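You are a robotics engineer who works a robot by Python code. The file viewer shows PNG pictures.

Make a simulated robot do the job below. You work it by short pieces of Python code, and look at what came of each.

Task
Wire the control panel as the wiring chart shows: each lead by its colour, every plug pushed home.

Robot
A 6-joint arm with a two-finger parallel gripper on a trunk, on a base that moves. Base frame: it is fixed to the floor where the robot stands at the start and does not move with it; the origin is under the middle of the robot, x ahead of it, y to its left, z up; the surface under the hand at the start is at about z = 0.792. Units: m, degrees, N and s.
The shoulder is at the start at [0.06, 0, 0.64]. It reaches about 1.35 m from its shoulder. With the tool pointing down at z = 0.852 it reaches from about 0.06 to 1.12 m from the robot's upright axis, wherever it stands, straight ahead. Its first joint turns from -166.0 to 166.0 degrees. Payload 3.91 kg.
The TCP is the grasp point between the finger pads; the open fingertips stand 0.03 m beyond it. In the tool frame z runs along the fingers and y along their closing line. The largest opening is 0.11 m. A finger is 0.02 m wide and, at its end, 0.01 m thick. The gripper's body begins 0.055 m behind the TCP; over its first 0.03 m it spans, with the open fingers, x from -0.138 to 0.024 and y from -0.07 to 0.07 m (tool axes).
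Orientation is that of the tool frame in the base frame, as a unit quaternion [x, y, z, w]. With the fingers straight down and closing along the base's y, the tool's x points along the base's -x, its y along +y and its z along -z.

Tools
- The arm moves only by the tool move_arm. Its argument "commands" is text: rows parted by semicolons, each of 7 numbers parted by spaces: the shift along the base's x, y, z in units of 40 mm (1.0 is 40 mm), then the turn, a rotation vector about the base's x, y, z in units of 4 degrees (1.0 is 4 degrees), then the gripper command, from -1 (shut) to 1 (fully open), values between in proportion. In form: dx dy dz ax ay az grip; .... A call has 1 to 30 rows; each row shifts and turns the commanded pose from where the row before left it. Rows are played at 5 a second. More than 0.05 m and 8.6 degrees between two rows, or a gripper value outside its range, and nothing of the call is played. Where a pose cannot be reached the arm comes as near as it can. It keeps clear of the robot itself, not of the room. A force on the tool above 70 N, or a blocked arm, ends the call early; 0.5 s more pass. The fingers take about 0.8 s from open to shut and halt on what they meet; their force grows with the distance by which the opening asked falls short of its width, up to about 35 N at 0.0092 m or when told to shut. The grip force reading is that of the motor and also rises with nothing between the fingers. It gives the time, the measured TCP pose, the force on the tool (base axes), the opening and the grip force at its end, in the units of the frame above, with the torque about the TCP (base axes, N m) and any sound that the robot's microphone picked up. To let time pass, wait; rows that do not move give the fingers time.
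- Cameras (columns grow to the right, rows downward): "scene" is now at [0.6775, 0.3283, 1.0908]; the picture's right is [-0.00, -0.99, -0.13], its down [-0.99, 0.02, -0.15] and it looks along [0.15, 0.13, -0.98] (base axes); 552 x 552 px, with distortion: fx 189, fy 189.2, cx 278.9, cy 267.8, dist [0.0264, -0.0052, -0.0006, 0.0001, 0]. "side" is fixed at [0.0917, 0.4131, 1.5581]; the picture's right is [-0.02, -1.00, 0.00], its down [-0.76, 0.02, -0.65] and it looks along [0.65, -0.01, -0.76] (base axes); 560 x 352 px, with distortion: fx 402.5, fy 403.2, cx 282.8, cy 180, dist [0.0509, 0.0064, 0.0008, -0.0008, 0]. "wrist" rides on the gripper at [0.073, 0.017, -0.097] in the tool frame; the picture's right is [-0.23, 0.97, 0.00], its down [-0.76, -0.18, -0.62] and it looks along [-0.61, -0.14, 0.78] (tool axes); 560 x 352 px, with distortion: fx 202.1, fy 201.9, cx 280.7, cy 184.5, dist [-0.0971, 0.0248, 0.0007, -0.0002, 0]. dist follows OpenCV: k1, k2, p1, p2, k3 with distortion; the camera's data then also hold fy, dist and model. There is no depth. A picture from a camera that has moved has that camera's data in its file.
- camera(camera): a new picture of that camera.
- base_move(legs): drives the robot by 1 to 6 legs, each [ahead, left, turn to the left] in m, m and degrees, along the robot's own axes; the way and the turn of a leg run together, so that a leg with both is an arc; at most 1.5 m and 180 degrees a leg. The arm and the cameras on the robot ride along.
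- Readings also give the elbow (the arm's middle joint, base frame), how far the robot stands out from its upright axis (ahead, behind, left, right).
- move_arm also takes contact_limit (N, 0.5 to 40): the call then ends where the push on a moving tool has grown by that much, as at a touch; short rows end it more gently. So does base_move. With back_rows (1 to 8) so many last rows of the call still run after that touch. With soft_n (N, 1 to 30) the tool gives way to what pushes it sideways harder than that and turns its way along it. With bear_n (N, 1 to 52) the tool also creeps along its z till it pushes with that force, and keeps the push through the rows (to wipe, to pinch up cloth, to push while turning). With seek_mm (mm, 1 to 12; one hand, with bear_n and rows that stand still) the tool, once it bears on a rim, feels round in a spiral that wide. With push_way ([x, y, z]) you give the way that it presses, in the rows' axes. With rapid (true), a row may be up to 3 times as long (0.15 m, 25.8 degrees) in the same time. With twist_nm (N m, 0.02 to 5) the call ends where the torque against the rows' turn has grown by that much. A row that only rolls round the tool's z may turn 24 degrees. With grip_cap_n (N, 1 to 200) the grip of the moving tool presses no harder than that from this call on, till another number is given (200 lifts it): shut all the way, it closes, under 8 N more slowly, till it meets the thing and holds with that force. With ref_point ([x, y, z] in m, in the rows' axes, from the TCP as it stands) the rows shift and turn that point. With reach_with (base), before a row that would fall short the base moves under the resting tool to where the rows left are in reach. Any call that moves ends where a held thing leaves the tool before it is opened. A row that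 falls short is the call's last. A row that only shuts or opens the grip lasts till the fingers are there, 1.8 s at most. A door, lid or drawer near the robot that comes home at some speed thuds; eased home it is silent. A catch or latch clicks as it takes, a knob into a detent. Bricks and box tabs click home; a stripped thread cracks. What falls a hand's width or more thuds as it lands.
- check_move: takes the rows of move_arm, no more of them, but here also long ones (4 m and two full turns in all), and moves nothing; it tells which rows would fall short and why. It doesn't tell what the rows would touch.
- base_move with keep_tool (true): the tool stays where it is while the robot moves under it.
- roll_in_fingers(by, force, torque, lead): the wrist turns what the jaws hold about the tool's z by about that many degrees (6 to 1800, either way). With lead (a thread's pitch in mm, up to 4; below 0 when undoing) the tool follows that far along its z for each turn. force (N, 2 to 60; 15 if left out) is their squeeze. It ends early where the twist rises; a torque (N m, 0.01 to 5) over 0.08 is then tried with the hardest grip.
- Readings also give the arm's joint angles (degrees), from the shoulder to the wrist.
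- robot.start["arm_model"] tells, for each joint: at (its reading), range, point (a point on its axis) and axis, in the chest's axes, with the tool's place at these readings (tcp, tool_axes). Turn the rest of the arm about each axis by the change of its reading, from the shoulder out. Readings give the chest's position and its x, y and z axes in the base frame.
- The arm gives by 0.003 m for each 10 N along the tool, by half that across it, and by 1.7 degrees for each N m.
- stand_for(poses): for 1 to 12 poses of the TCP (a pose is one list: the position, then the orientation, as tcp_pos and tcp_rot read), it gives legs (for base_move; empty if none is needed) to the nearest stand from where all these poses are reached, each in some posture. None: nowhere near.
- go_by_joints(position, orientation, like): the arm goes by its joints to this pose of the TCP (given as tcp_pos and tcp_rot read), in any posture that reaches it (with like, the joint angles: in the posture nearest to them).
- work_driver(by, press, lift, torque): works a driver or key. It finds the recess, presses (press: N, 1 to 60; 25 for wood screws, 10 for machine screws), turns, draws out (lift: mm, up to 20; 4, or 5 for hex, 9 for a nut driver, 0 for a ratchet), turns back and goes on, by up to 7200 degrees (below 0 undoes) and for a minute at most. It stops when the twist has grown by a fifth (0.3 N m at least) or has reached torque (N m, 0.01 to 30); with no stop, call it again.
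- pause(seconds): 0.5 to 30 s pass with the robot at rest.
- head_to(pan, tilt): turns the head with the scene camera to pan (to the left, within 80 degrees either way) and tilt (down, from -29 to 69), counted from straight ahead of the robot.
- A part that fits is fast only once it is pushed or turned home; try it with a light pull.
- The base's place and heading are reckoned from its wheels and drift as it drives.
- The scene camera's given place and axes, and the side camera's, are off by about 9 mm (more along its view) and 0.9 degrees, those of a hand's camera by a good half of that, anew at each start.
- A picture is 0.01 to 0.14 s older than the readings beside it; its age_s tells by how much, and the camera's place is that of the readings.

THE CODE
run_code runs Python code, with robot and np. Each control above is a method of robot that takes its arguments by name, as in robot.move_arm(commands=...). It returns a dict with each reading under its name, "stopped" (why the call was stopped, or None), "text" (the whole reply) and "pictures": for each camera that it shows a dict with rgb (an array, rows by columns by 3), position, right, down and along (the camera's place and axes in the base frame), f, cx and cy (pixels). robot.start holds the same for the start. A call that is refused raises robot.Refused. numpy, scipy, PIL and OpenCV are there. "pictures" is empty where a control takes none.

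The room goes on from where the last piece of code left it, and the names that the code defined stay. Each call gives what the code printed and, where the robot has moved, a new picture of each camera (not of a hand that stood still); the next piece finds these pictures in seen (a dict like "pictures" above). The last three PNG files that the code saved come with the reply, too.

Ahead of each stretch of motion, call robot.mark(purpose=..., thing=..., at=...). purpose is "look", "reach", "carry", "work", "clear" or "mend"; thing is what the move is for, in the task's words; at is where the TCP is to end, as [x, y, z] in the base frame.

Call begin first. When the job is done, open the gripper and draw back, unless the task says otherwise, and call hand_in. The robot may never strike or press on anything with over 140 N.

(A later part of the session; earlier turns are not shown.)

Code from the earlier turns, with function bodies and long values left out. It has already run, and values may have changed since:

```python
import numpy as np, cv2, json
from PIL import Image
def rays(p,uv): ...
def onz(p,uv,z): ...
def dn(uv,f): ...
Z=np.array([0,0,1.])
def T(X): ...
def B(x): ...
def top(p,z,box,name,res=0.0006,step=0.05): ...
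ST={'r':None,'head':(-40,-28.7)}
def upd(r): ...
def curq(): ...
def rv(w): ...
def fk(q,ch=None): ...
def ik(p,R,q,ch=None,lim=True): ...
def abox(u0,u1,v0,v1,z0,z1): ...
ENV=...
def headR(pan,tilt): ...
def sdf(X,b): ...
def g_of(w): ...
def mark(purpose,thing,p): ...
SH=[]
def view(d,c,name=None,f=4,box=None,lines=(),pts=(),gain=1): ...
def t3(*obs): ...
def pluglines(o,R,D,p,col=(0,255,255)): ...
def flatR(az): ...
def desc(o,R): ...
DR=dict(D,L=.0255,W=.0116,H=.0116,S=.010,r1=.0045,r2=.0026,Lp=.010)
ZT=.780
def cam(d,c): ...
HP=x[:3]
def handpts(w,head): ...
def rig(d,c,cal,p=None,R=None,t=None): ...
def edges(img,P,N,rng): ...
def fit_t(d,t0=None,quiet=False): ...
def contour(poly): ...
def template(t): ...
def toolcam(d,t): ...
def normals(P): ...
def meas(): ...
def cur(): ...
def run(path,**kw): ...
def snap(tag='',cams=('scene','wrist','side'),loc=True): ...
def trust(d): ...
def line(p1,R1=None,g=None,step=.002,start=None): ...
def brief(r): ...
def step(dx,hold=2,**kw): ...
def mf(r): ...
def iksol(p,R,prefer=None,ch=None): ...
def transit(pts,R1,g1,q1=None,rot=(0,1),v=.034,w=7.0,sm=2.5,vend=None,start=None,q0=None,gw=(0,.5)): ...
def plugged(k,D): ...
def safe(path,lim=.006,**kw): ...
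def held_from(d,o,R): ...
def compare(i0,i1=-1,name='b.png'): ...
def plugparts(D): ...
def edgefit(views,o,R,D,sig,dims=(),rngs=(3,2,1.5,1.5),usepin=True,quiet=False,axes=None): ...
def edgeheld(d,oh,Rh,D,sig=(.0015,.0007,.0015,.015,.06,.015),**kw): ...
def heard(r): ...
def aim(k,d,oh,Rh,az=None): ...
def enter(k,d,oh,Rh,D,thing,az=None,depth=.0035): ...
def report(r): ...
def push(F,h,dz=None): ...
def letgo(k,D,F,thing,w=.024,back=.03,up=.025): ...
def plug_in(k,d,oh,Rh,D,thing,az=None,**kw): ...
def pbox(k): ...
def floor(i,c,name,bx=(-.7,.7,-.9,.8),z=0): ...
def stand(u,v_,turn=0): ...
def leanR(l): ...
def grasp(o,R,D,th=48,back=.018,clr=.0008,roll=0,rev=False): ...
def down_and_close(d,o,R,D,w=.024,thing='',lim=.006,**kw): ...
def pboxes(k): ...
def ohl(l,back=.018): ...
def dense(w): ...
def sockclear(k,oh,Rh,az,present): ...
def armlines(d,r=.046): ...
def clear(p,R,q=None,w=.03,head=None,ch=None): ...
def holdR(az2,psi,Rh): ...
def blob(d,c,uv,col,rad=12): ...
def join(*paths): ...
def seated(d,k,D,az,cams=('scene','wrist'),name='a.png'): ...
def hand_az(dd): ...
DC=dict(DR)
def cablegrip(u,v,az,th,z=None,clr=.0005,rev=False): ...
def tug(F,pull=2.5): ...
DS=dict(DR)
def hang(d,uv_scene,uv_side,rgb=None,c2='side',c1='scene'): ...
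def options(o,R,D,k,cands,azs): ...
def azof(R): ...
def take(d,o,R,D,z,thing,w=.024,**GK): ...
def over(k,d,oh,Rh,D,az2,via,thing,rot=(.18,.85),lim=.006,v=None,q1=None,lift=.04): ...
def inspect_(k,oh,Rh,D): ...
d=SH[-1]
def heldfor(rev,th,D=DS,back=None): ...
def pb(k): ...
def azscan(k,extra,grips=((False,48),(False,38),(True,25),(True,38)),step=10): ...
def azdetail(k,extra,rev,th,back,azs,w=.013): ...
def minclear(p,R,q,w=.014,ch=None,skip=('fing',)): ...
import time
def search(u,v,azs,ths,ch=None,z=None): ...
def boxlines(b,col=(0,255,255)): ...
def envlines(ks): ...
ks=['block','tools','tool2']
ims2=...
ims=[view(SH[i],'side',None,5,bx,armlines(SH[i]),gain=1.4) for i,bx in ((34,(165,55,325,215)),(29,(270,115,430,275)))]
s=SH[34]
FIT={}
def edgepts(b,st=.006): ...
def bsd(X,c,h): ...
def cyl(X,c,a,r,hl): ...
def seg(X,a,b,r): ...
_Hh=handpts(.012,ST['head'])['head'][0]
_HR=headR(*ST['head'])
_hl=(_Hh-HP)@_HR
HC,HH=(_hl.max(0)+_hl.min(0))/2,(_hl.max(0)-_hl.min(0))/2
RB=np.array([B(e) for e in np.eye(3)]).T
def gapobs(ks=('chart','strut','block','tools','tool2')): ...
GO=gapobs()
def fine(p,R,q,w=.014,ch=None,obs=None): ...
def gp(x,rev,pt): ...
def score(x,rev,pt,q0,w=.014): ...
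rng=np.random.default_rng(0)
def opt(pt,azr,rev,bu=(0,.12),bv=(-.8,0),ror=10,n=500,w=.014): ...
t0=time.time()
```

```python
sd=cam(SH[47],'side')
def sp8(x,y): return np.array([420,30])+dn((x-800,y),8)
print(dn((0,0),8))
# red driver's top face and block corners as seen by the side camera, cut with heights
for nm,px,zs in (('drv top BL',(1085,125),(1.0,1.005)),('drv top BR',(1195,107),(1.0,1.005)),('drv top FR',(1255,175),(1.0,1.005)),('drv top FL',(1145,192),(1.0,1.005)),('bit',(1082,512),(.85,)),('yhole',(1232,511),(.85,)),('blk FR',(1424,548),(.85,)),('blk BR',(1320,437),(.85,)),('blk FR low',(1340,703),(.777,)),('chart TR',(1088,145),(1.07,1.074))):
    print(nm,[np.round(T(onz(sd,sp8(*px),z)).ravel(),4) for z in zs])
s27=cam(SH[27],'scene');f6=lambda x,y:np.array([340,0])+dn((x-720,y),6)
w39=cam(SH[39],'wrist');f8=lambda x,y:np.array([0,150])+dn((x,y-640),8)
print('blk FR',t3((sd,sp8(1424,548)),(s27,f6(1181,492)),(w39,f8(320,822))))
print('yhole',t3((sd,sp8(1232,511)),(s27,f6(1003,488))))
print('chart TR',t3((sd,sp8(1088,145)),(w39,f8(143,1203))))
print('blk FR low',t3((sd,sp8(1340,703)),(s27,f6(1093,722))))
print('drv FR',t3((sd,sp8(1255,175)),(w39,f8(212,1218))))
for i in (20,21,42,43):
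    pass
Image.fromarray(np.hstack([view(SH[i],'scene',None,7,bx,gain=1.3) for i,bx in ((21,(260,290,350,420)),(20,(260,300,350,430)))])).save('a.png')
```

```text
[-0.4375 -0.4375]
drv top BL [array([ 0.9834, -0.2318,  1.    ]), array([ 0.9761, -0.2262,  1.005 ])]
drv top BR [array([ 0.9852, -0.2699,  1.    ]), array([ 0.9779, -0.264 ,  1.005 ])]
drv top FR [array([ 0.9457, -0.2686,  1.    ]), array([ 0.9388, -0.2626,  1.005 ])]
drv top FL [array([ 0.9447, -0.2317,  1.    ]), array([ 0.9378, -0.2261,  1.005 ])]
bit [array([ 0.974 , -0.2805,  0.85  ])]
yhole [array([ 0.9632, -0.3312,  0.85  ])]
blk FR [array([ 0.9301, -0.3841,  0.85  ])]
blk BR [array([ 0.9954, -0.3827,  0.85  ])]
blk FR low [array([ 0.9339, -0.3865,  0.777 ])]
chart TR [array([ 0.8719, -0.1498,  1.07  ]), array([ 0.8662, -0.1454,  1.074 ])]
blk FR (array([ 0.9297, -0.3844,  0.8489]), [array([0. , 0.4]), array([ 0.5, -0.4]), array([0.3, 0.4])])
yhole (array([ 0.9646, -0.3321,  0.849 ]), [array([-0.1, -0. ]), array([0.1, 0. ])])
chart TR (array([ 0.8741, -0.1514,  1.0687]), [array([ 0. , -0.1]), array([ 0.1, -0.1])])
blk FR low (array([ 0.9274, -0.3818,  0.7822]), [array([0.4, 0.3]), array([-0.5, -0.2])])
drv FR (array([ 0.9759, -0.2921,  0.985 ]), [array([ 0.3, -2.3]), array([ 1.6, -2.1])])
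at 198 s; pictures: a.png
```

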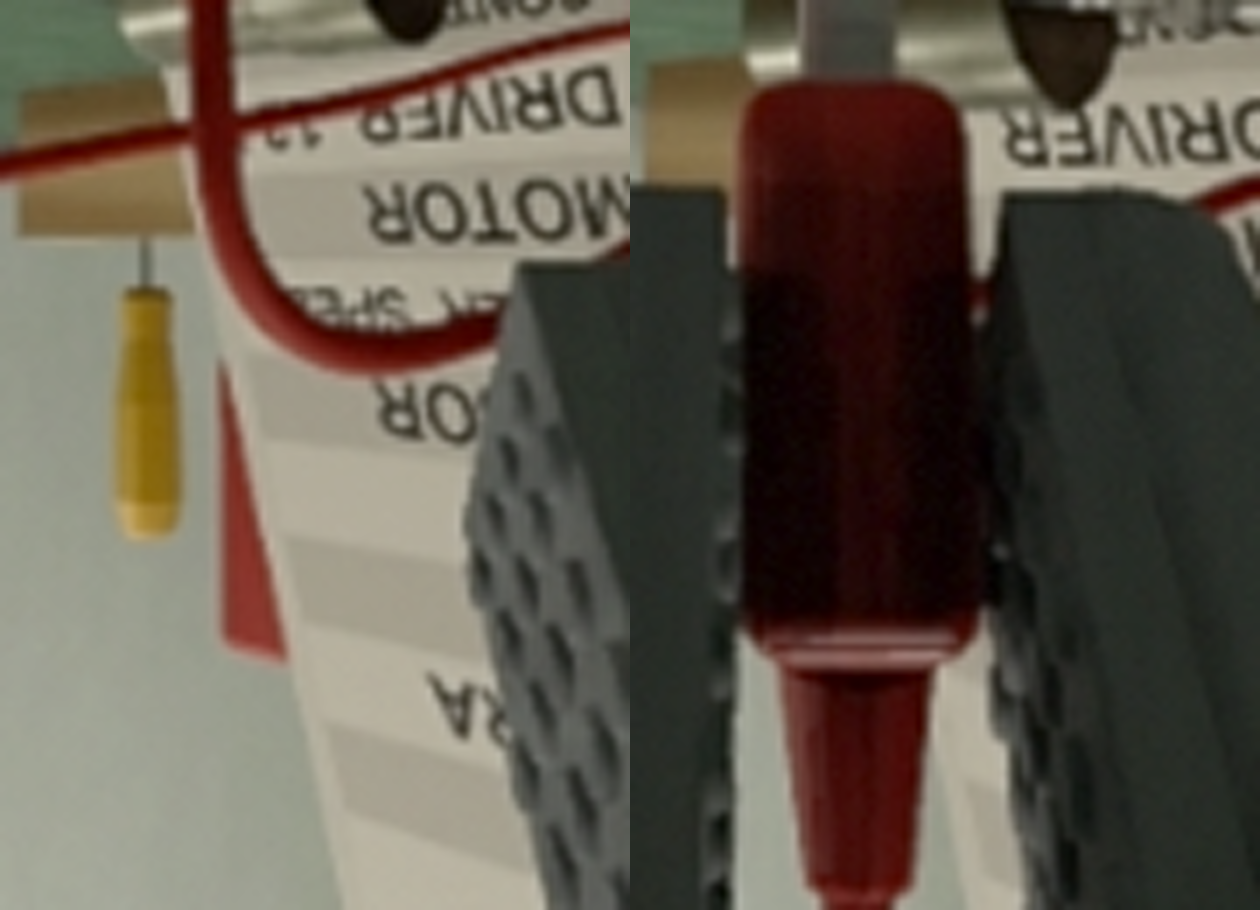

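```python
ENV['tools']=abox(.944,.983,-.269,-.230,.85,1.002);ENV['bar']=abox(.955,.972,-.232,-.218,.87,.975);ENV['block']=abox(.9295,.996,-.385,-.197,.776,.849)
c,R_,h=ENV['chart'];print(R_,c+R_@(h*[0,-1,1]),c+R_@(h*[0,-1,-1]))
ENV['chart']=(np.array([.8275,.059,.926]),R_,np.array([.003,.2105,.151]))
GO=gapobs(('chart','strut','block','tools','bar','tool2'))
t0=time.time()
for bv in (0,-.3,-.55,-.8):
    print('== base v',bv)
    for nm,pt,azr in (('yU far',(.954,-.119),(20,80)),('y near',(.921,-.105),(60,115)),('orange body',(.9865,-.078),(20,110))):
        print(nm,end=' ');opt(pt,azr,False,bu=(0,.0001 if bv==0 else .1),bv=(bv,bv+.0001),n=300)
print(time.time()-t0)
```

```text
[[ 0.9511  0.      0.3088]
 [ 0.      1.      0.    ]
 [-0.3088  0.      0.9511]] [ 0.8754 -0.1538  1.0746] [ 0.7816 -0.1538  0.7854]
== base v 0
yU far nor 8 [70.1  30.3  -8.62  0.    0.  ] [   2.   29.   82.   34.   61. -100.] {'body': '8 bar', 'flange': '14 tools', 'wrist': '11 chart', 'head': '18 strut', 'fore': '8 chart'}
y near nor 10 [67.3  31.73  2.37  0.    0.  ] [  2.  29.  83.  34.  69. -93.] {'body': '10 bar', 'flange': '20 tools', 'wrist': '11 chart', 'head': '10 strut', 'fore': '12 chart'}
orange body nor -1 [20.   21.73  3.04  0.    0.  ] [ -4.  30.  79.  15.  54. -33.] {'wrist': '-0 strut', 'fore': '-1 strut'}
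== base v -0.3
yU far nor 9 [74.57 29.06 -9.4   0.03 -0.3 ] [-18.  25.  88.  30.  51. -86.] {'body': '9 bar', 'flange': '10 tools', 'wrist': '9 chart', 'head': '14 strut'}
y near nor 9 [67.58 29.76  4.66  0.02 -0.3 ] [-18.  26.  86.  33.  60. -74.] {'body': '9 bar', 'flange': '14 tools', 'wrist': '9 tools', 'head': '14 strut'}
orange body nor 14 [60.36 45.62 -7.48  0.04 -0.3 ] [-19.  25.  92.  53.  40. -91.] {'body': '16 block', 'flange': '14 block', 'wrist': '15 chart', 'wcam': '18 block', 'fore': '22 chart'}
== base v -0.55
yU far nor 8 [73.2  17.66 -2.7   0.08 -0.55] [-37.  31.  76.  13.  59. -53.] {'flange': '15 bar', 'wrist': '8 chart', 'fore': '9 chart'}
y near nor 8 [64.29 17.34  8.73  0.1  -0.55] [-38.  29.  79.  19.  64. -44.] {'body': '8 strut', 'flange': '20 bar', 'wrist': '8 tools', 'fore': '9 chart'}
orange body nor 8 [101.87  20.07  -1.41   0.08  -0.55] [-37.  39.  63.  20.  73. -82.] {'wrist': '15 bar', 'wcam': '9 bar', 'fore': '8 tools'}
== base v -0.8
yU far nor 13 [67.04  9.52  3.16  0.06 -0.8 ] [-50.  58.  27.   7.  88. -28.] {'wrist': '14 bar', 'fore': '13 tools'}
y near nor 7 [ 81.02  42.75 -10.     0.    -0.8 ] [-46.  44.  60.  35.  44. -69.] {'body': '7 bar', 'head': '7 strut'}
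orange body nor 12 [58.39 27.31 -0.9   0.05 -0.8 ] [-50.  54.  37.   9.  63. -23.] {'wrist': '12 tools', 'wcam': '20 block', 'fore': '13 chart'}
24.836374759674072
at 198 s; pictures: none, as the robot has not moved
```

```python
_fine0=fine
def fine(p,R,q,w=.014,ch=None,obs=None):
    out=_fine0(p,R,q,w,ch,obs);_,_,pts,_=fk(q,ch);P=T(pts[4]+np.linspace(0,1,40)[:,None]*(pts[3]-pts[4]))
    dd=float(sdf(P[5:],ENV['chart']).min()-.046)
    if dd<out['fore'][0]-.003:out['fore']=(dd,'chart!')
    return out
def opt2(pt,x0,rev,lo,hi,w=.014,gens=22,lam=24,sig=.15):
    lo,hi=np.array(lo,float),np.array(hi,float);m=np.array(x0,float);C=np.eye(5)*sig**2;q0=np.array([x0[4]*60,28,88,45,50,90. if rev else -90.]);best=(-2,m,q0,{})
    for g in range(gens):
        zs=rng.multivariate_normal(np.zeros(5),C,lam);xs=np.clip(m+zs*(hi-lo),lo,hi);ev=[score(x,rev,pt,best[2],w) for x in xs];o_=np.argsort([-e[0] for e in ev])[:6]
        if ev[o_[0]][0]>best[0]:best=(ev[o_[0]][0],xs[o_[0]],ev[o_[0]][1],ev[o_[0]][2])
        Zs=(xs[o_]-m)/(hi-lo+1e-9);C=.6*C+.4*Zs.T@Zs/6+1e-7*np.eye(5);m=xs[o_].mean(0)
    print('rev' if rev else 'nor','%.0f'%(best[0]*1000),np.round(best[1],2),np.round(best[2]),{k:'%.0f %s'%(a*1000,b) for k,(a,b) in best[3].items() if a<best[0]+.012});return best
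t0=time.time()
for nm,pt,x0,azr in (('yU far',(.954,-.119),(70,30,0),(20,85)),('yU mid',(.947,-.124),(40,45,0),(0,60)),('y near',(.921,-.105),(67,32,0),(55,115)),('orange pin',(.982,-.092),(52,48,0),(35,110)),('orange body',(.984,-.08),(52,48,0),(35,110))):
    print(nm)
    opt2(pt,x0+(0,0),False,(azr[0],0,-10,0,0),(azr[1],55,10,1e-5,1e-5))
    opt2(pt,x0+(0.05,-.3),False,(azr[0],0,-10,0,-.7),(azr[1],55,10,.12,0))
print(time.time()-t0)
```

```text
yU far
nor 8 [ 76.14  29.75 -10.     0.     0.  ] [   2.   29.   81.   34.   64. -106.] {'body': '8 bar', 'flange': '8 tools', 'wrist': '10 tools', 'head': '12 strut', 'fore': '8 chart'}
nor 9 [ 76.01  29.13 -10.     0.11  -0.28] [-18.  18.  99.  33.  48. -91.] {'body': '9 bar', 'flange': '9 tools', 'wrist': '10 chart', 'head': '12 strut', 'fore': '20 chart!'}
yU mid
nor 0 [27.08 55.    4.92  0.    0.  ] [  5.  22.  99.  72.  39. -93.] {'body': '0 block', 'flange': '0 chart', 'wcam': '3 table2'}
nor 0 [26.38 55.    5.86  0.   -0.41] [-27.  22. 100.  72.  13. -73.] {'body': '0 block', 'flange': '0 chart', 'wcam': '4 table2'}
y near
nor 9 [67.8  32.54  1.96  0.    0.  ] [  3.  29.  83.  35.  69. -94.] {'body': '9 block', 'flange': '20 tools', 'wrist': '12 chart', 'head': '9 strut', 'fore': '9 chart!'}
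nor 10 [70.03 29.99  2.91  0.05 -0.15] [ -8.  23.  91.  33.  63. -87.] {'body': '11 bar', 'flange': '15 tools', 'wrist': '10 chart', 'head': '10 strut', 'fore': '11 chart!'}
orange pin
nor 9 [60.38 44.71 -9.71  0.    0.  ] [   3.   29.   85.   52.   55. -105.] {'body': '9 block', 'flange': '16 block', 'wrist': '17 tools', 'fore': '10 chart'}
nor 13 [63.55 40.35 -9.48  0.1  -0.28] [-18.  19. 100.  47.  40. -92.] {'body': '13 bar', 'flange': '13 tools', 'wrist': '13 chart', 'wcam': '18 block', 'fore': '15 chart!'}
orange body
nor 8 [58.71 49.04 -8.21  0.    0.  ] [   3.   29.   87.   57.   56. -107.] {'body': '9 block', 'flange': '8 block', 'wrist': '17 tools', 'wcam': '12 table2', 'fore': '8 chart'}
nor 15 [60.35 44.82 -6.52  0.05 -0.28] [-18.  24.  94.  52.  41. -91.] {'body': '15 block', 'flange': '15 block', 'wrist': '16 chart', 'wcam': '20 block', 'fore': '15 chart!'}
32.991334438323975
at 198 s; pictures: none, as the robot has not moved
```

```python
def posex(x):
    """x: fingertip corner u,v,z and az,th,roll"""
    Rp=flatR(x[3]);return grasp(B(x[:3])+.0016*Z,Rp,DC,th=x[4],back=0,clr=0,roll=x[5])
def evalx(x,q0,w=.014):
    p,R=posex(x);q,e=ik(p,R,q0)
    if e>1e-3:return -1,q0,{}
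    c=fine(p,R,q,w);return min(v[0] for v in c.values()),q,c
def soft(c,cap=.025): a=np.minimum(np.array([v[0] for v in c.values()]),cap);return -.003*np.log(np.exp(-a/.003).sum())
def band(X,q0,w=.014,iters=25,fixed=(0,),zmin=ZT+.004,lam=1.):
    X=np.array(X,float);sc_=np.array([.01,.01,.01,4,4,4.]);Q=[];q=q0
    for x in X:_,q,_=evalx(x,q,w);Q.append(q)
    for it in range(iters):
        amp=.6*(1-it/iters)+.08
        for i in range(len(X)):
            if i in fixed or i==len(X)-1:continue
            def cost(x):
                s_,q,c=evalx(x,Q[i],w)
                if not c:return 1e3,q
                a=(x-X[i-1])/sc_;b=(X[i+1]-x)/sc_
                return np.exp(-(soft(c)-.008)/.004)+lam*(.25*((a-b)**2).sum()+.01*(a@a+b@b)),q
            c0,_=cost(X[i]);mid=(X[i-1]+X[i+1])/2
            for k in range(5):
                x=X[i]+(mid-X[i])*rng.random()*.5*(k%2)+rng.normal(size=6)*sc_*amp*.5;x[2]=max(x[2],zmin);c1,q=cost(x)
                if c1<c0:c0=c1;X[i]=x;Q[i]=q
    for x,q in zip(X,Q):
        s_,_,c=evalx(x,q,w);print(np.round(x[:3],3),np.round(x[3:]),'%.0f'%(s_*1000),{k:'%.0f %s'%(a*1000,b) for k,(a,b) in c.items() if a<min(s_+.006,.025)})
    return X
t0=time.time();q0=np.array([3,29,83,35,69,-94.])
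xa=np.array([.921,-.105,ZT,68,32,2]);xb=np.array([.80,-.25,ZT+.05,55,35,0])
X0=[xa+(xb-xa)*t+np.array([0,0,.012,0,0,0])*np.sin(np.pi*t)**.5 for t in np.linspace(0,1,13)[:-1]]+[xb]
XY=band(X0,q0,iters=30);print(time.time()-t0)
```

```text
[ 0.921 -0.105  0.78 ] [68. 32.  2.] 8 {'body': '10 bar', 'wrist': '11 chart', 'head': '9 strut', 'fore': '8 chart!'}
[ 0.918 -0.11   0.792] [67. 33.  3.] 8 {'body': '8 block', 'head': '12 strut'}
[ 0.91  -0.125  0.797] [65. 33.  4.] 6 {'body': '6 chart'}
[ 0.899 -0.141  0.8  ] [65. 35.  5.] 7 {'body': '7 block'}
[ 0.891 -0.156  0.801] [64. 36.  5.] 10 {'body': '10 tools'}
[ 0.88  -0.171  0.806] [62. 37.  6.] 15 {'body': '15 tools', 'head': '16 chart'}
[ 0.871 -0.187  0.81 ] [61. 38.  6.] 15 {'head': '15 chart'}
[ 0.858 -0.2    0.814] [60. 38.  6.] 16 {'head': '16 chart'}
[ 0.846 -0.211  0.818] [59. 38.  4.] 18 {'head': '18 chart'}
[ 0.833 -0.221  0.822] [58. 37.  3.] 25 {}
[ 0.822 -0.23   0.825] [57. 36.  2.] 35 {}
[ 0.811 -0.241  0.827] [56. 35.  1.] 47 {}
[ 0.8  -0.25  0.83] [55. 35.  0.] 60 {}
14.181474924087524
at 198 s; pictures: none, as the robot has not moved
```

```python
trust(d);ph,Rg=posex(XY[11]);print(T(ph))
path=transit([B([.50,.22,.95]),B([.54,-.02,.99]),B([.64,-.22,.95]),ph-.05*Rg[:,2]+.01*Z,ph],Rg,g_of(.012),rot=(0.05,.8),v=[.03,.04,.04,.036,.022])
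if safe(path,.02):
    mark('reach','yellow lead',posex(XY[0])[0]);r=run(path+[path[-1]]);d=snap('gap mouth')
    ks=['block','tools','bar','chart','chartfoot','strut']
    view(d,'scene','a.png',f=2,lines=envlines(ks),gain=1.3);view(d,'wrist','b.png',f=3,lines=envlines(ks),gain=1.3)
```

```text
[ 0.8061 -0.2485  0.8574]
29 rows; ikerr 0.0000 q end [ 15.  19.  93.  38.  68. -97.] max dq [6. 3. 2. 5. 4. 2.] | J5 [52. 78.]
  clear: {'fing': '23 PcLAMP@0', 'head': '50 chart@28'}
t 205.1 tcpT [ 0.8056 -0.2484  0.8568] F(T) [ 0.5 -0.3 -0.3] tq [-0.02, 0.0, -0.04] w 0.0121 gf 0.0 stop: None
snap 48 gap mouth
 t [-2.02  1.12  2.09  0.25] n 174 res 0.23
 no rings
 est-cmd (table) mm [-0.2  0.1 -0.7] deg [ 0.22  0.4  -0.19]
at 205 s; pictures: scene, wrist, side, a.png, b.png
```

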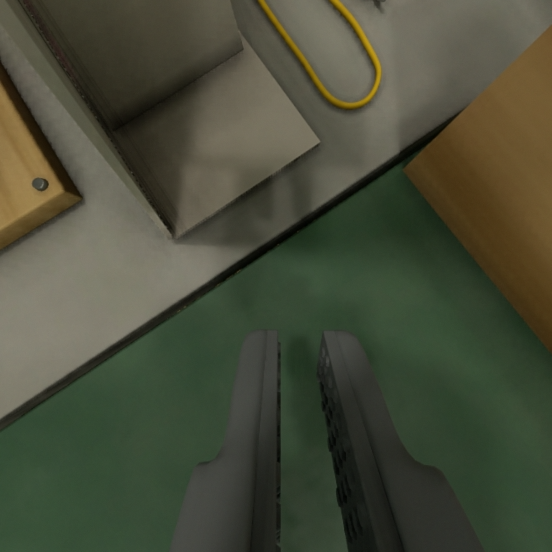

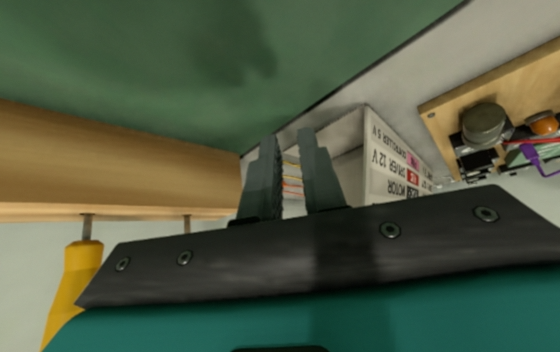

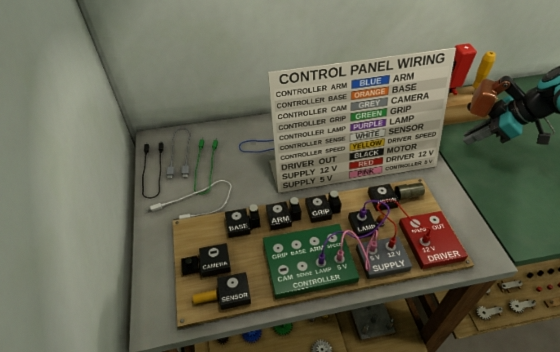

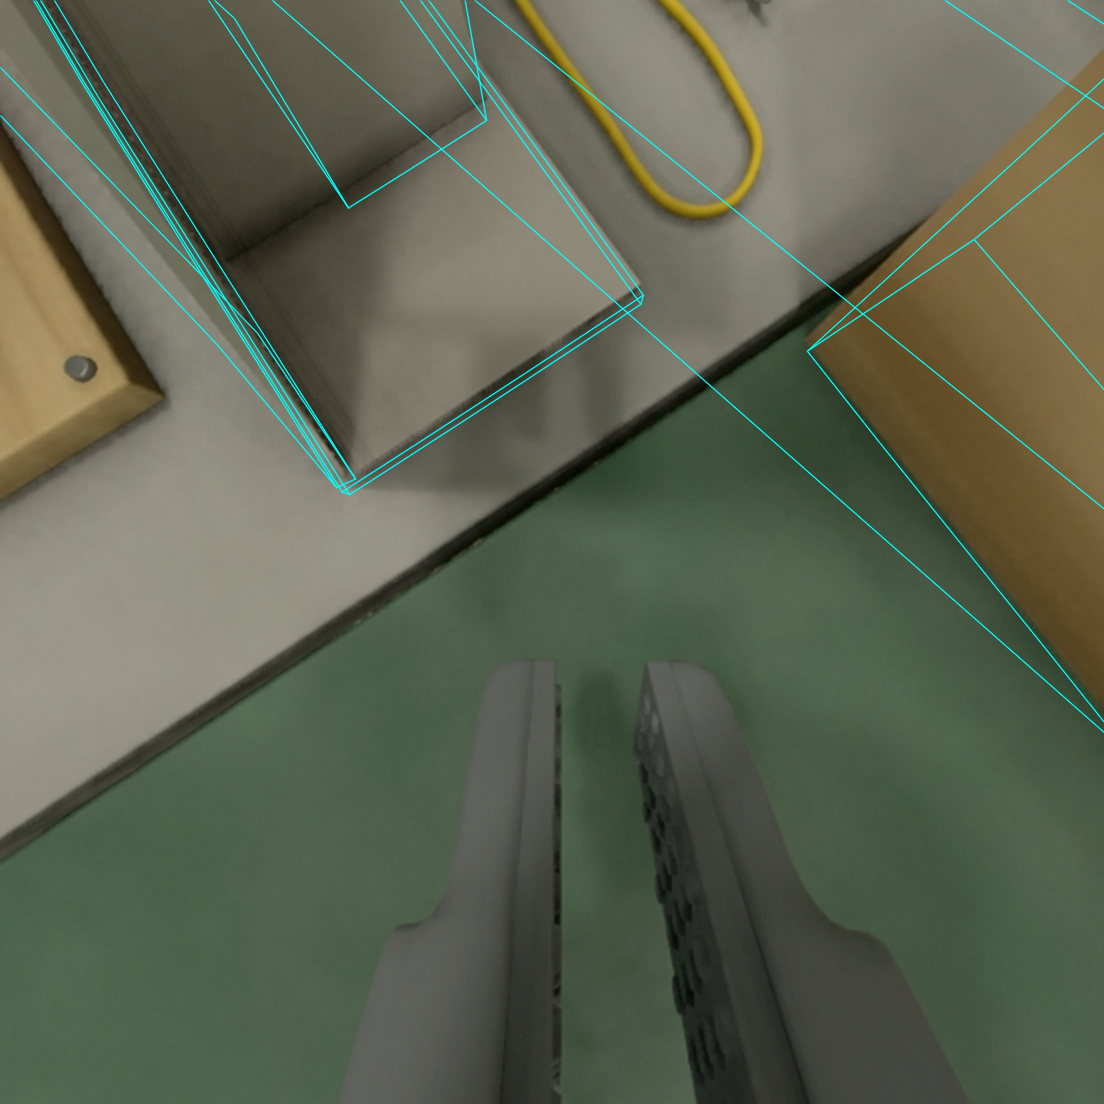

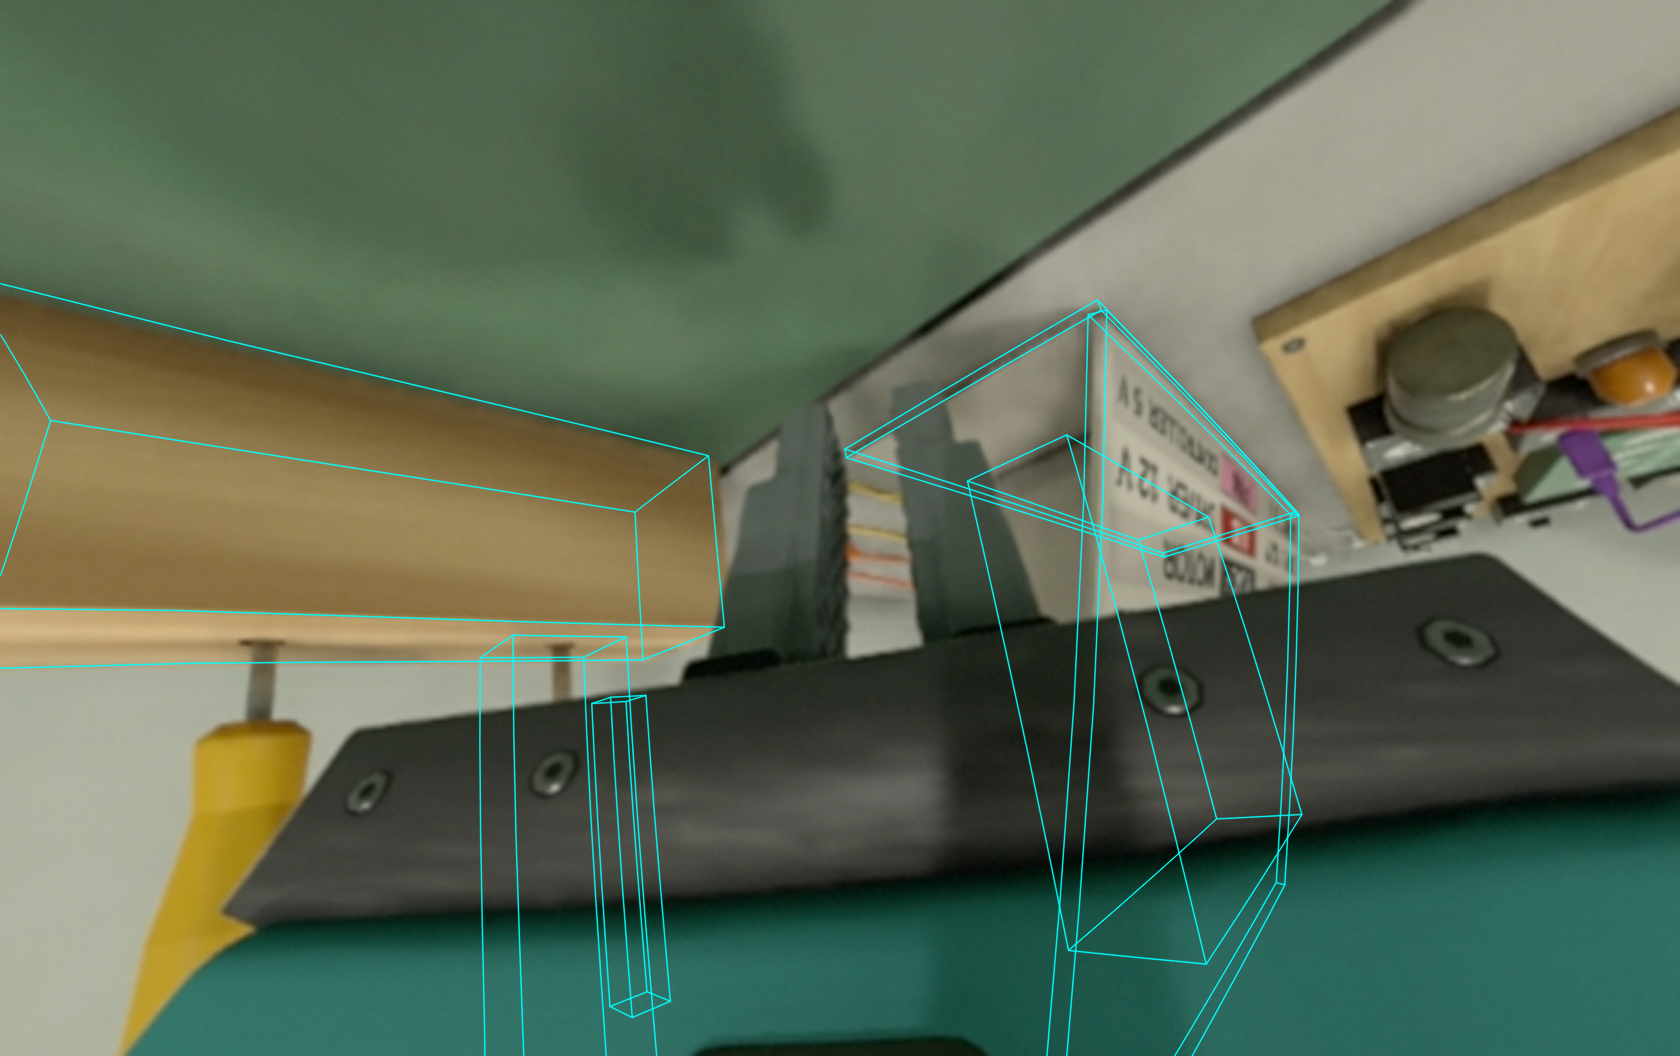

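```python
sc=cam(d,'scene');wc=cam(d,'wrist')
Image.fromarray(np.hstack([view(d,'scene',None,12,(385,145,445,205),gain=1.5),view(d,'wrist',None,12,(215,145,275,205),gain=1.5)])).save('a.png')
top(sc,ZT+.0016,(.86,1.0,-.22,-.06),'b.png',res=.0002,step=.01)
for z in (.777,.78,.783):print(z,T(onz(sc,(403.3,171),z)),T(onz(wc,(239.5,153.5),z)))
print(t3((sc,(403.3,171)),(wc,(239.5,153.5))))
for u in (.927,.930,.933):
    r_=rays(sc,np.array([[550,27.]]))[0];o_=T(sc['position']);r_=T(r_);print(u,o_+r_*(u-o_[0])/r_[0])
```

```text
0.777 [[ 0.9303 -0.1949  0.777 ]] [[ 0.9306 -0.1907  0.777 ]]
0.78 [[ 0.9277 -0.1954  0.78  ]] [[ 0.9258 -0.1942  0.78  ]]
0.783 [[ 0.925  -0.1958  0.783 ]] [[ 0.9209 -0.1977  0.783 ]]
(array([ 0.9258, -0.1951,  0.7809]), [array([-1.8,  0.5]), array([-0.6,  0.5])])
0.927 [ 0.927  -0.1946  0.8479]
0.93 [ 0.93   -0.194   0.8464]
0.933 [ 0.933  -0.1935  0.8449]
at 205 s; pictures: a.png, b.png
```

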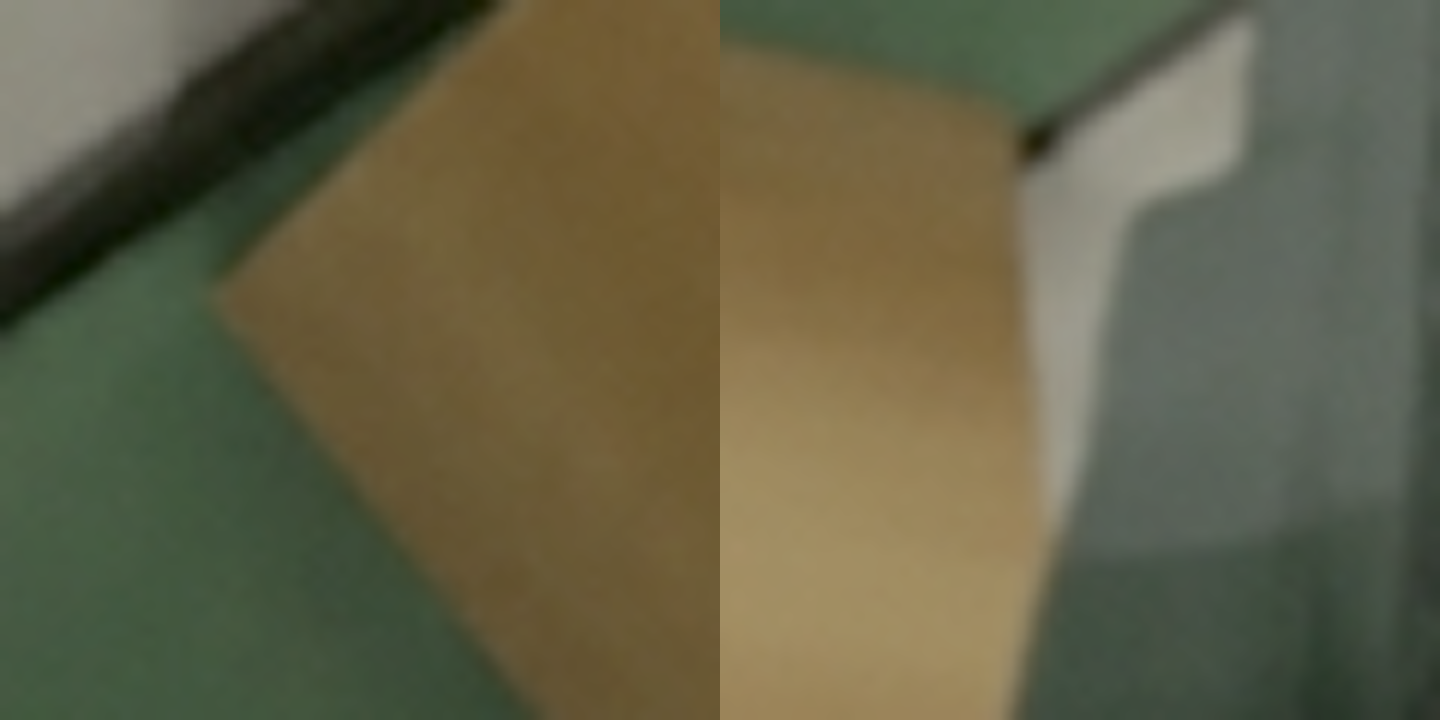

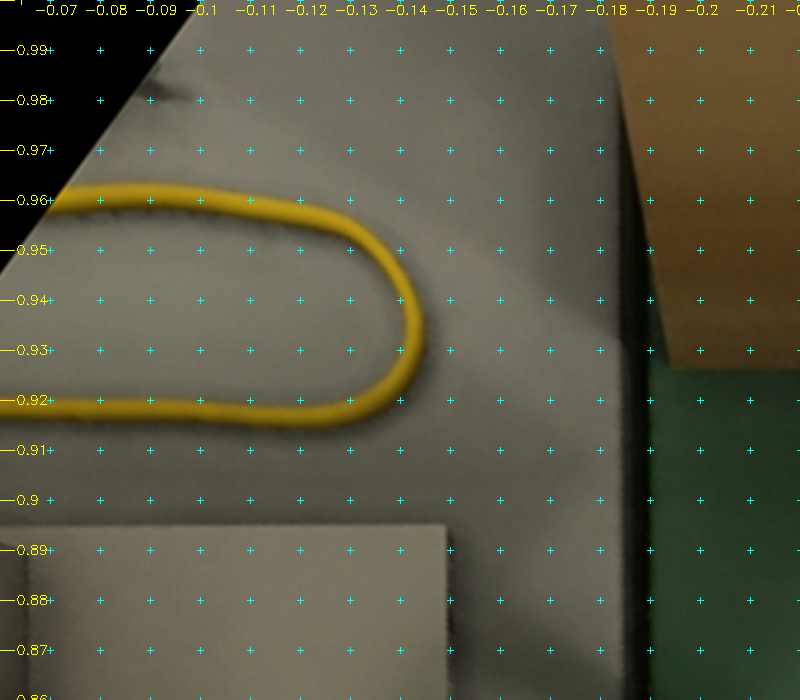

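```python
ENV['block']=abox(.9275,.996,-.385,-.1945,.776,.849);ENV['table2']=abox(.5,1.09,-1.2,-.19,.72,.7805);ENV['chartfoot']=abox(.78,.893,-.151,.27,.78,.784);ENV['strut']=abox(.83,.889,-.066,.186,.78,1.0)
GO=gapobs(('chart','strut','block','tools','bar','tool2'))
for nm,pt,x0,azr in (('y near',(.917,-.122),(67,32,0),(58,115)),('y near2',(.918,-.11),(67,32,0),(58,115)),('yU far',(.953,-.131),(60,30,0),(30,85))):
    print(nm)
    for th0 in (22,42):opt2(pt,(x0[0],th0,0,0,0),False,(azr[0],0,-8,0,0),(azr[1],55,8,1e-5,1e-5),gens=14,sig=.1)
```

```text
y near
nor 6 [74.1  25.77  2.03  0.    0.  ] [  2.  30.  80.  27.  73. -96.] {'body': '6 bar', 'flange': '9 tools', 'wrist': '6 tools', 'head': '6 strut', 'fore': '6 chart'}
nor 10 [88.85 29.47 -8.    0.    0.  ] [   3.   29.   82.   32.   72. -116.] {'body': '12 bar', 'flange': '14 tools', 'wrist': '11 tools', 'head': '10 strut', 'fore': '22 chart'}
y near2
nor 7 [68.8  30.1   2.25  0.    0.  ] [  2.  29.  82.  32.  70. -93.] {'body': '7 block', 'flange': '18 tools', 'wrist': '11 chart', 'head': '7 strut', 'fore': '7 chart!'}
nor 8 [80.88 38.35 -8.    0.    0.  ] [   4.   28.   85.   42.   70. -115.] {'body': '8 bar', 'wrist': '15 tools', 'head': '8 strut'}
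yU far
nor 3 [69.8  26.99 -7.83  0.    0.  ] [  2.  29.  81.  30.  62. -97.] {'body': '3 bar', 'flange': '9 tools', 'wrist': '12 chart', 'fore': '4 chart!'}
nor -0 [53.28 32.05 -5.91  0.    0.  ] [  3.  27.  85.  34.  54. -86.] {'body': '-0 block', 'wrist': '1 chart', 'fore': '9 chart!'}
at 205 s; pictures: none, as the robot has not moved
```

```python
res_={}
for nm,pt,azr in (('y near',(.917,-.122),(58,115)),('y corner',(.9195,-.132),(85,135)),('y corner2',(.925,-.139),(110,160))):
    print(nm)
    for rev in (False,True):
        for az0,th0 in ((azr[0]+15,30),(azr[1]-15,22)):res_[nm,rev,az0]=opt2(pt,(az0,th0,0,0,0),rev,(azr[0],0,-4,0,0),(azr[1],55,4,1e-5,1e-5),gens=12,sig=.12,lam=20)
```

```text
y near
nor 5 [74.   26.07  1.41  0.    0.  ] [  2.  29.  80.  27.  73. -96.] {'body': '6 bar', 'flange': '11 tools', 'wrist': '8 tools', 'head': '5 strut', 'fore': '7 chart'}
nor 5 [72.39 25.66  2.46  0.    0.  ] [  2.  30.  80.  27.  73. -94.] {'body': '5 bar', 'flange': '10 tools', 'wrist': '7 tools', 'head': '8 strut', 'fore': '6 chart'}
rev 3 [68.68 28.34 -2.23  0.    0.  ] [ 3. 27. 84. 31. 66. 85.] {'body': '3 block', 'wrist': '3 chart', 'head': '4 block', 'fore': '11 chart!'}
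rev -11 [73.12 21.74 -4.    0.    0.  ] [ 1. 27. 83. 23. 66. 85.] {'wrist': '-10 chart', 'head': '-2 block', 'fore': '-11 chart!'}
y corner
nor 5 [85.  25.2 -4.   0.   0. ] [   3.   30.   80.   27.   73. -108.] {'body': '8 bar', 'flange': '6 tools', 'wrist': '5 tools', 'head': '5 strut', 'fore': '13 chart'}
nor -1 [93.26 21.3  -4.    0.    0.  ] [   2.   30.   78.   22.   75. -113.] {'flange': '5 tools', 'wrist': '-1 tools', 'head': '1 strut', 'fore': '-1 chart'}
rev -20 [87.25 16.26 -1.51  0.    0.  ] [ 0. 30. 78. 17. 74. 76.] {'head': '-20 block', 'fore': '-18 chart'}
rev -20 [125.5   19.23  -4.     0.     0.  ] [ 0. 34. 72. 16. 86. 39.] {'wrist': '-19 tools', 'head': '-20 block', 'neck': '-17 tools', 'fore': '-20 chart'}
y corner2
nor -16 [139.32  32.73   0.23   0.     0.  ] [   1.   42.   59.   16.  107. -150.] {'body': '-10 bar', 'flange': '-13 bar', 'wrist': '-14 tools', 'fore': '-16 tools'}
nor -17 [141.11  32.89  -0.68   0.     0.  ] [   1.   43.   59.   15.  108. -152.] {'body': '-12 tools', 'flange': '-13 bar', 'wrist': '-14 tools', 'fore': '-17 chart'}
rev -23 [119.78  16.91  -2.19   0.     0.  ] [ 0. 34. 72. 14. 85. 46.] {'wrist': '-16 tools', 'head': '-23 block', 'neck': '-22 tools', 'fore': '-22 chart'}
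rev -21 [144.79  34.42  -1.07   0.     0.  ] [  0.  44.  57.  15. 110.  24.] {'body': '-15 bar', 'head': '-21 block', 'fore': '-20 chart'}
at 205 s; pictures: none, as the robot has not moved
```

```python
p0,R0=cur()
for hd in ((0,29.8),(-40,10),(-50,0),(-55,-10),(-60,-15),(-65,-20)):
    c=clear(p0,R0,curq(),.012,hd);Rc=R0@headR(*hd);pc=p0+R0@(HP+headR(*hd)@[0,-.035,.11])
    out=[]
    for X in ([.9635,-.225,.87],[.9635,-.225,.93],[.9635,-.225,1.0]):
        Y=(B(X)-pc)@Rc;out.append(np.round(Y[:2]/Y[2]*189+276))
    print(hd,{k:'%.0f %s'%(v[0]*1000,v[1]) for k,v in c.items() if k in('head','neck')},T(pc),out)
print(T(sc['position']), (R0.T@(sc['position']-p0)-HP)@headR(0,29.8))
```

```text
(0, 29.8) {'head': '50 chart', 'neck': '96 chart'} [ 0.8283 -0.2175  0.9076] [array([791., -12.]), array([-1027.,  1077.]), array([ 24., 447.])]
(-40, 10) {'head': '43 tools', 'neck': '96 chart'} [ 0.8996 -0.2442  0.9503] [array([223., 251.]), array([286., 138.]), array([ 1564., -2152.])]
(-50, 0) {'head': '44 tools', 'neck': '96 chart'} [ 0.9122 -0.2453  0.9753] [array([149., 323.]), array([195., 244.]), array([381., -79.])]
(-55, -10) {'head': '44 tools', 'neck': '96 chart'} [ 0.9166 -0.2384  0.9959] [array([101., 401.]), array([155., 331.]), array([291., 156.])]
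(-60, -15) {'head': '47 tools', 'neck': '96 chart'} [ 0.9177 -0.2377  1.0091] [array([ 36., 454.]), array([104., 377.]), array([239., 223.])]
(-65, -20) {'head': '49 chart', 'neck': '96 chart'} [ 0.9173 -0.2363  1.0221] [array([-58., 527.]), array([ 39., 431.]), array([194., 278.])]
[ 0.8232 -0.213   0.8985] [-0.0066 -0.0349  0.1192]
at 205 s; pictures: none, as the robot has not moved
```

```python
for hd in ((-20,29.8),(-30,29.8),(0,10),(0,0),(-15,0),(-25,5),(-25,-5),(-30,-10),(-25,-20),(-35,-15)):
    c=clear(p0,R0,curq(),.012,hd);Rc=R0@headR(*hd);pc=p0+R0@(HP+headR(*hd)@[-.0066,-.035,.119])
    Y=(GO[0]-p0)@R0;dd=bsd((Y-HP)@headR(*hd),HC,HH)
    out=[]
    for X in ([.9635,-.225,.87],[.9635,-.225,.93],[.9635,-.225,.98]):
        Y=(B(X)-pc)@Rc;out.append(np.round(Y[:2]/Y[2]*189+276))
    print(hd,'%.0f %s'%(dd.min()*1000,GO[1][dd.argmin()]),T(pc),out)
```

```text
(-20, 29.8) 54 chart [ 0.8562 -0.2387  0.9023] [array([449.,  20.]), array([  8534., -10011.]), array([-64., 657.])]
(-30, 29.8) 54 tools [ 0.87   -0.2535  0.9085] [array([325.,  30.]), array([ 1125., -1650.]), array([-36., 790.])]
(0, 10) 26 chart [ 0.8437 -0.1831  0.9213] [array([672., 251.]), array([ 5229., -1077.]), array([-294.,  533.])]
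(0, 0) 19 chart [ 0.8522 -0.171   0.9371] [array([643., 347.]), array([1853.,  135.]), array([-610.,  566.])]
(-15, 0) 20 chart [ 0.8771 -0.1895  0.9386] [array([432., 328.]), array([672., 224.]), array([ 26637., -10938.])]
(-25, 5) 36 chart [ 0.8885 -0.21    0.9353] [array([347., 286.]), array([500., 172.]), array([ 2220., -1111.])]
(-25, -5) 28 chart [ 0.8942 -0.1974  0.9518] [array([345., 360.]), array([467., 290.]), array([953.,  11.])]
(-30, -10) 29 chart [ 0.9021 -0.1985  0.9639] [array([308., 397.]), array([402., 339.]), array([653., 183.])]
(-25, -20) 16 chart [ 0.8973 -0.1815  0.9799] [array([353., 490.]), array([460., 443.]), array([705., 336.])]
(-35, -15) 31 chart [ 0.9082 -0.1996  0.9767] [array([271., 439.]), array([351., 385.]), array([514., 273.])]
at 205 s; pictures: none, as the robot has not moved
```

```python
mark('look','gap beside the red driver',p0)
est=ST.get('est');r=upd(robot.head_to(pan=-32,tilt=-8));print(r['head pan, tilt'],r['stopped'])
pic=robot.camera(camera='scene')['pictures']['scene'];LK=dict(SH[48]);LK['scene']=pic;LK['head']=tuple(r['head pan, tilt']);LK['r']={k:v for k,v in r.items() if k!='pictures'};LK['t']=np.zeros(3)
view(LK,'scene','a.png',f=2,lines=envlines(['block','tools','bar','chart','strut']),gain=1.3)
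r=upd(robot.head_to(pan=0,tilt=29.8));print(r['head pan, tilt'],r['stopped'])
Image.fromarray(cv2.resize(pic['rgb'],None,fx=2,fy=2,interpolation=cv2.INTER_CUBIC)).save('b.png')
d=snap('gap mouth b')
```

```text
[-32.1, -8.1] None
[0.1, 29.9] None
snap 49 gap mouth b
 t [-1.75  1.09  2.    0.23] n 177 res 0.20
 no rings
 est-cmd (table) mm [-0.2 -0.3 -0.4] deg [ 0.19  0.43 -0.19]
at 208 s; pictures: scene, wrist, side, a.png, b.png
```

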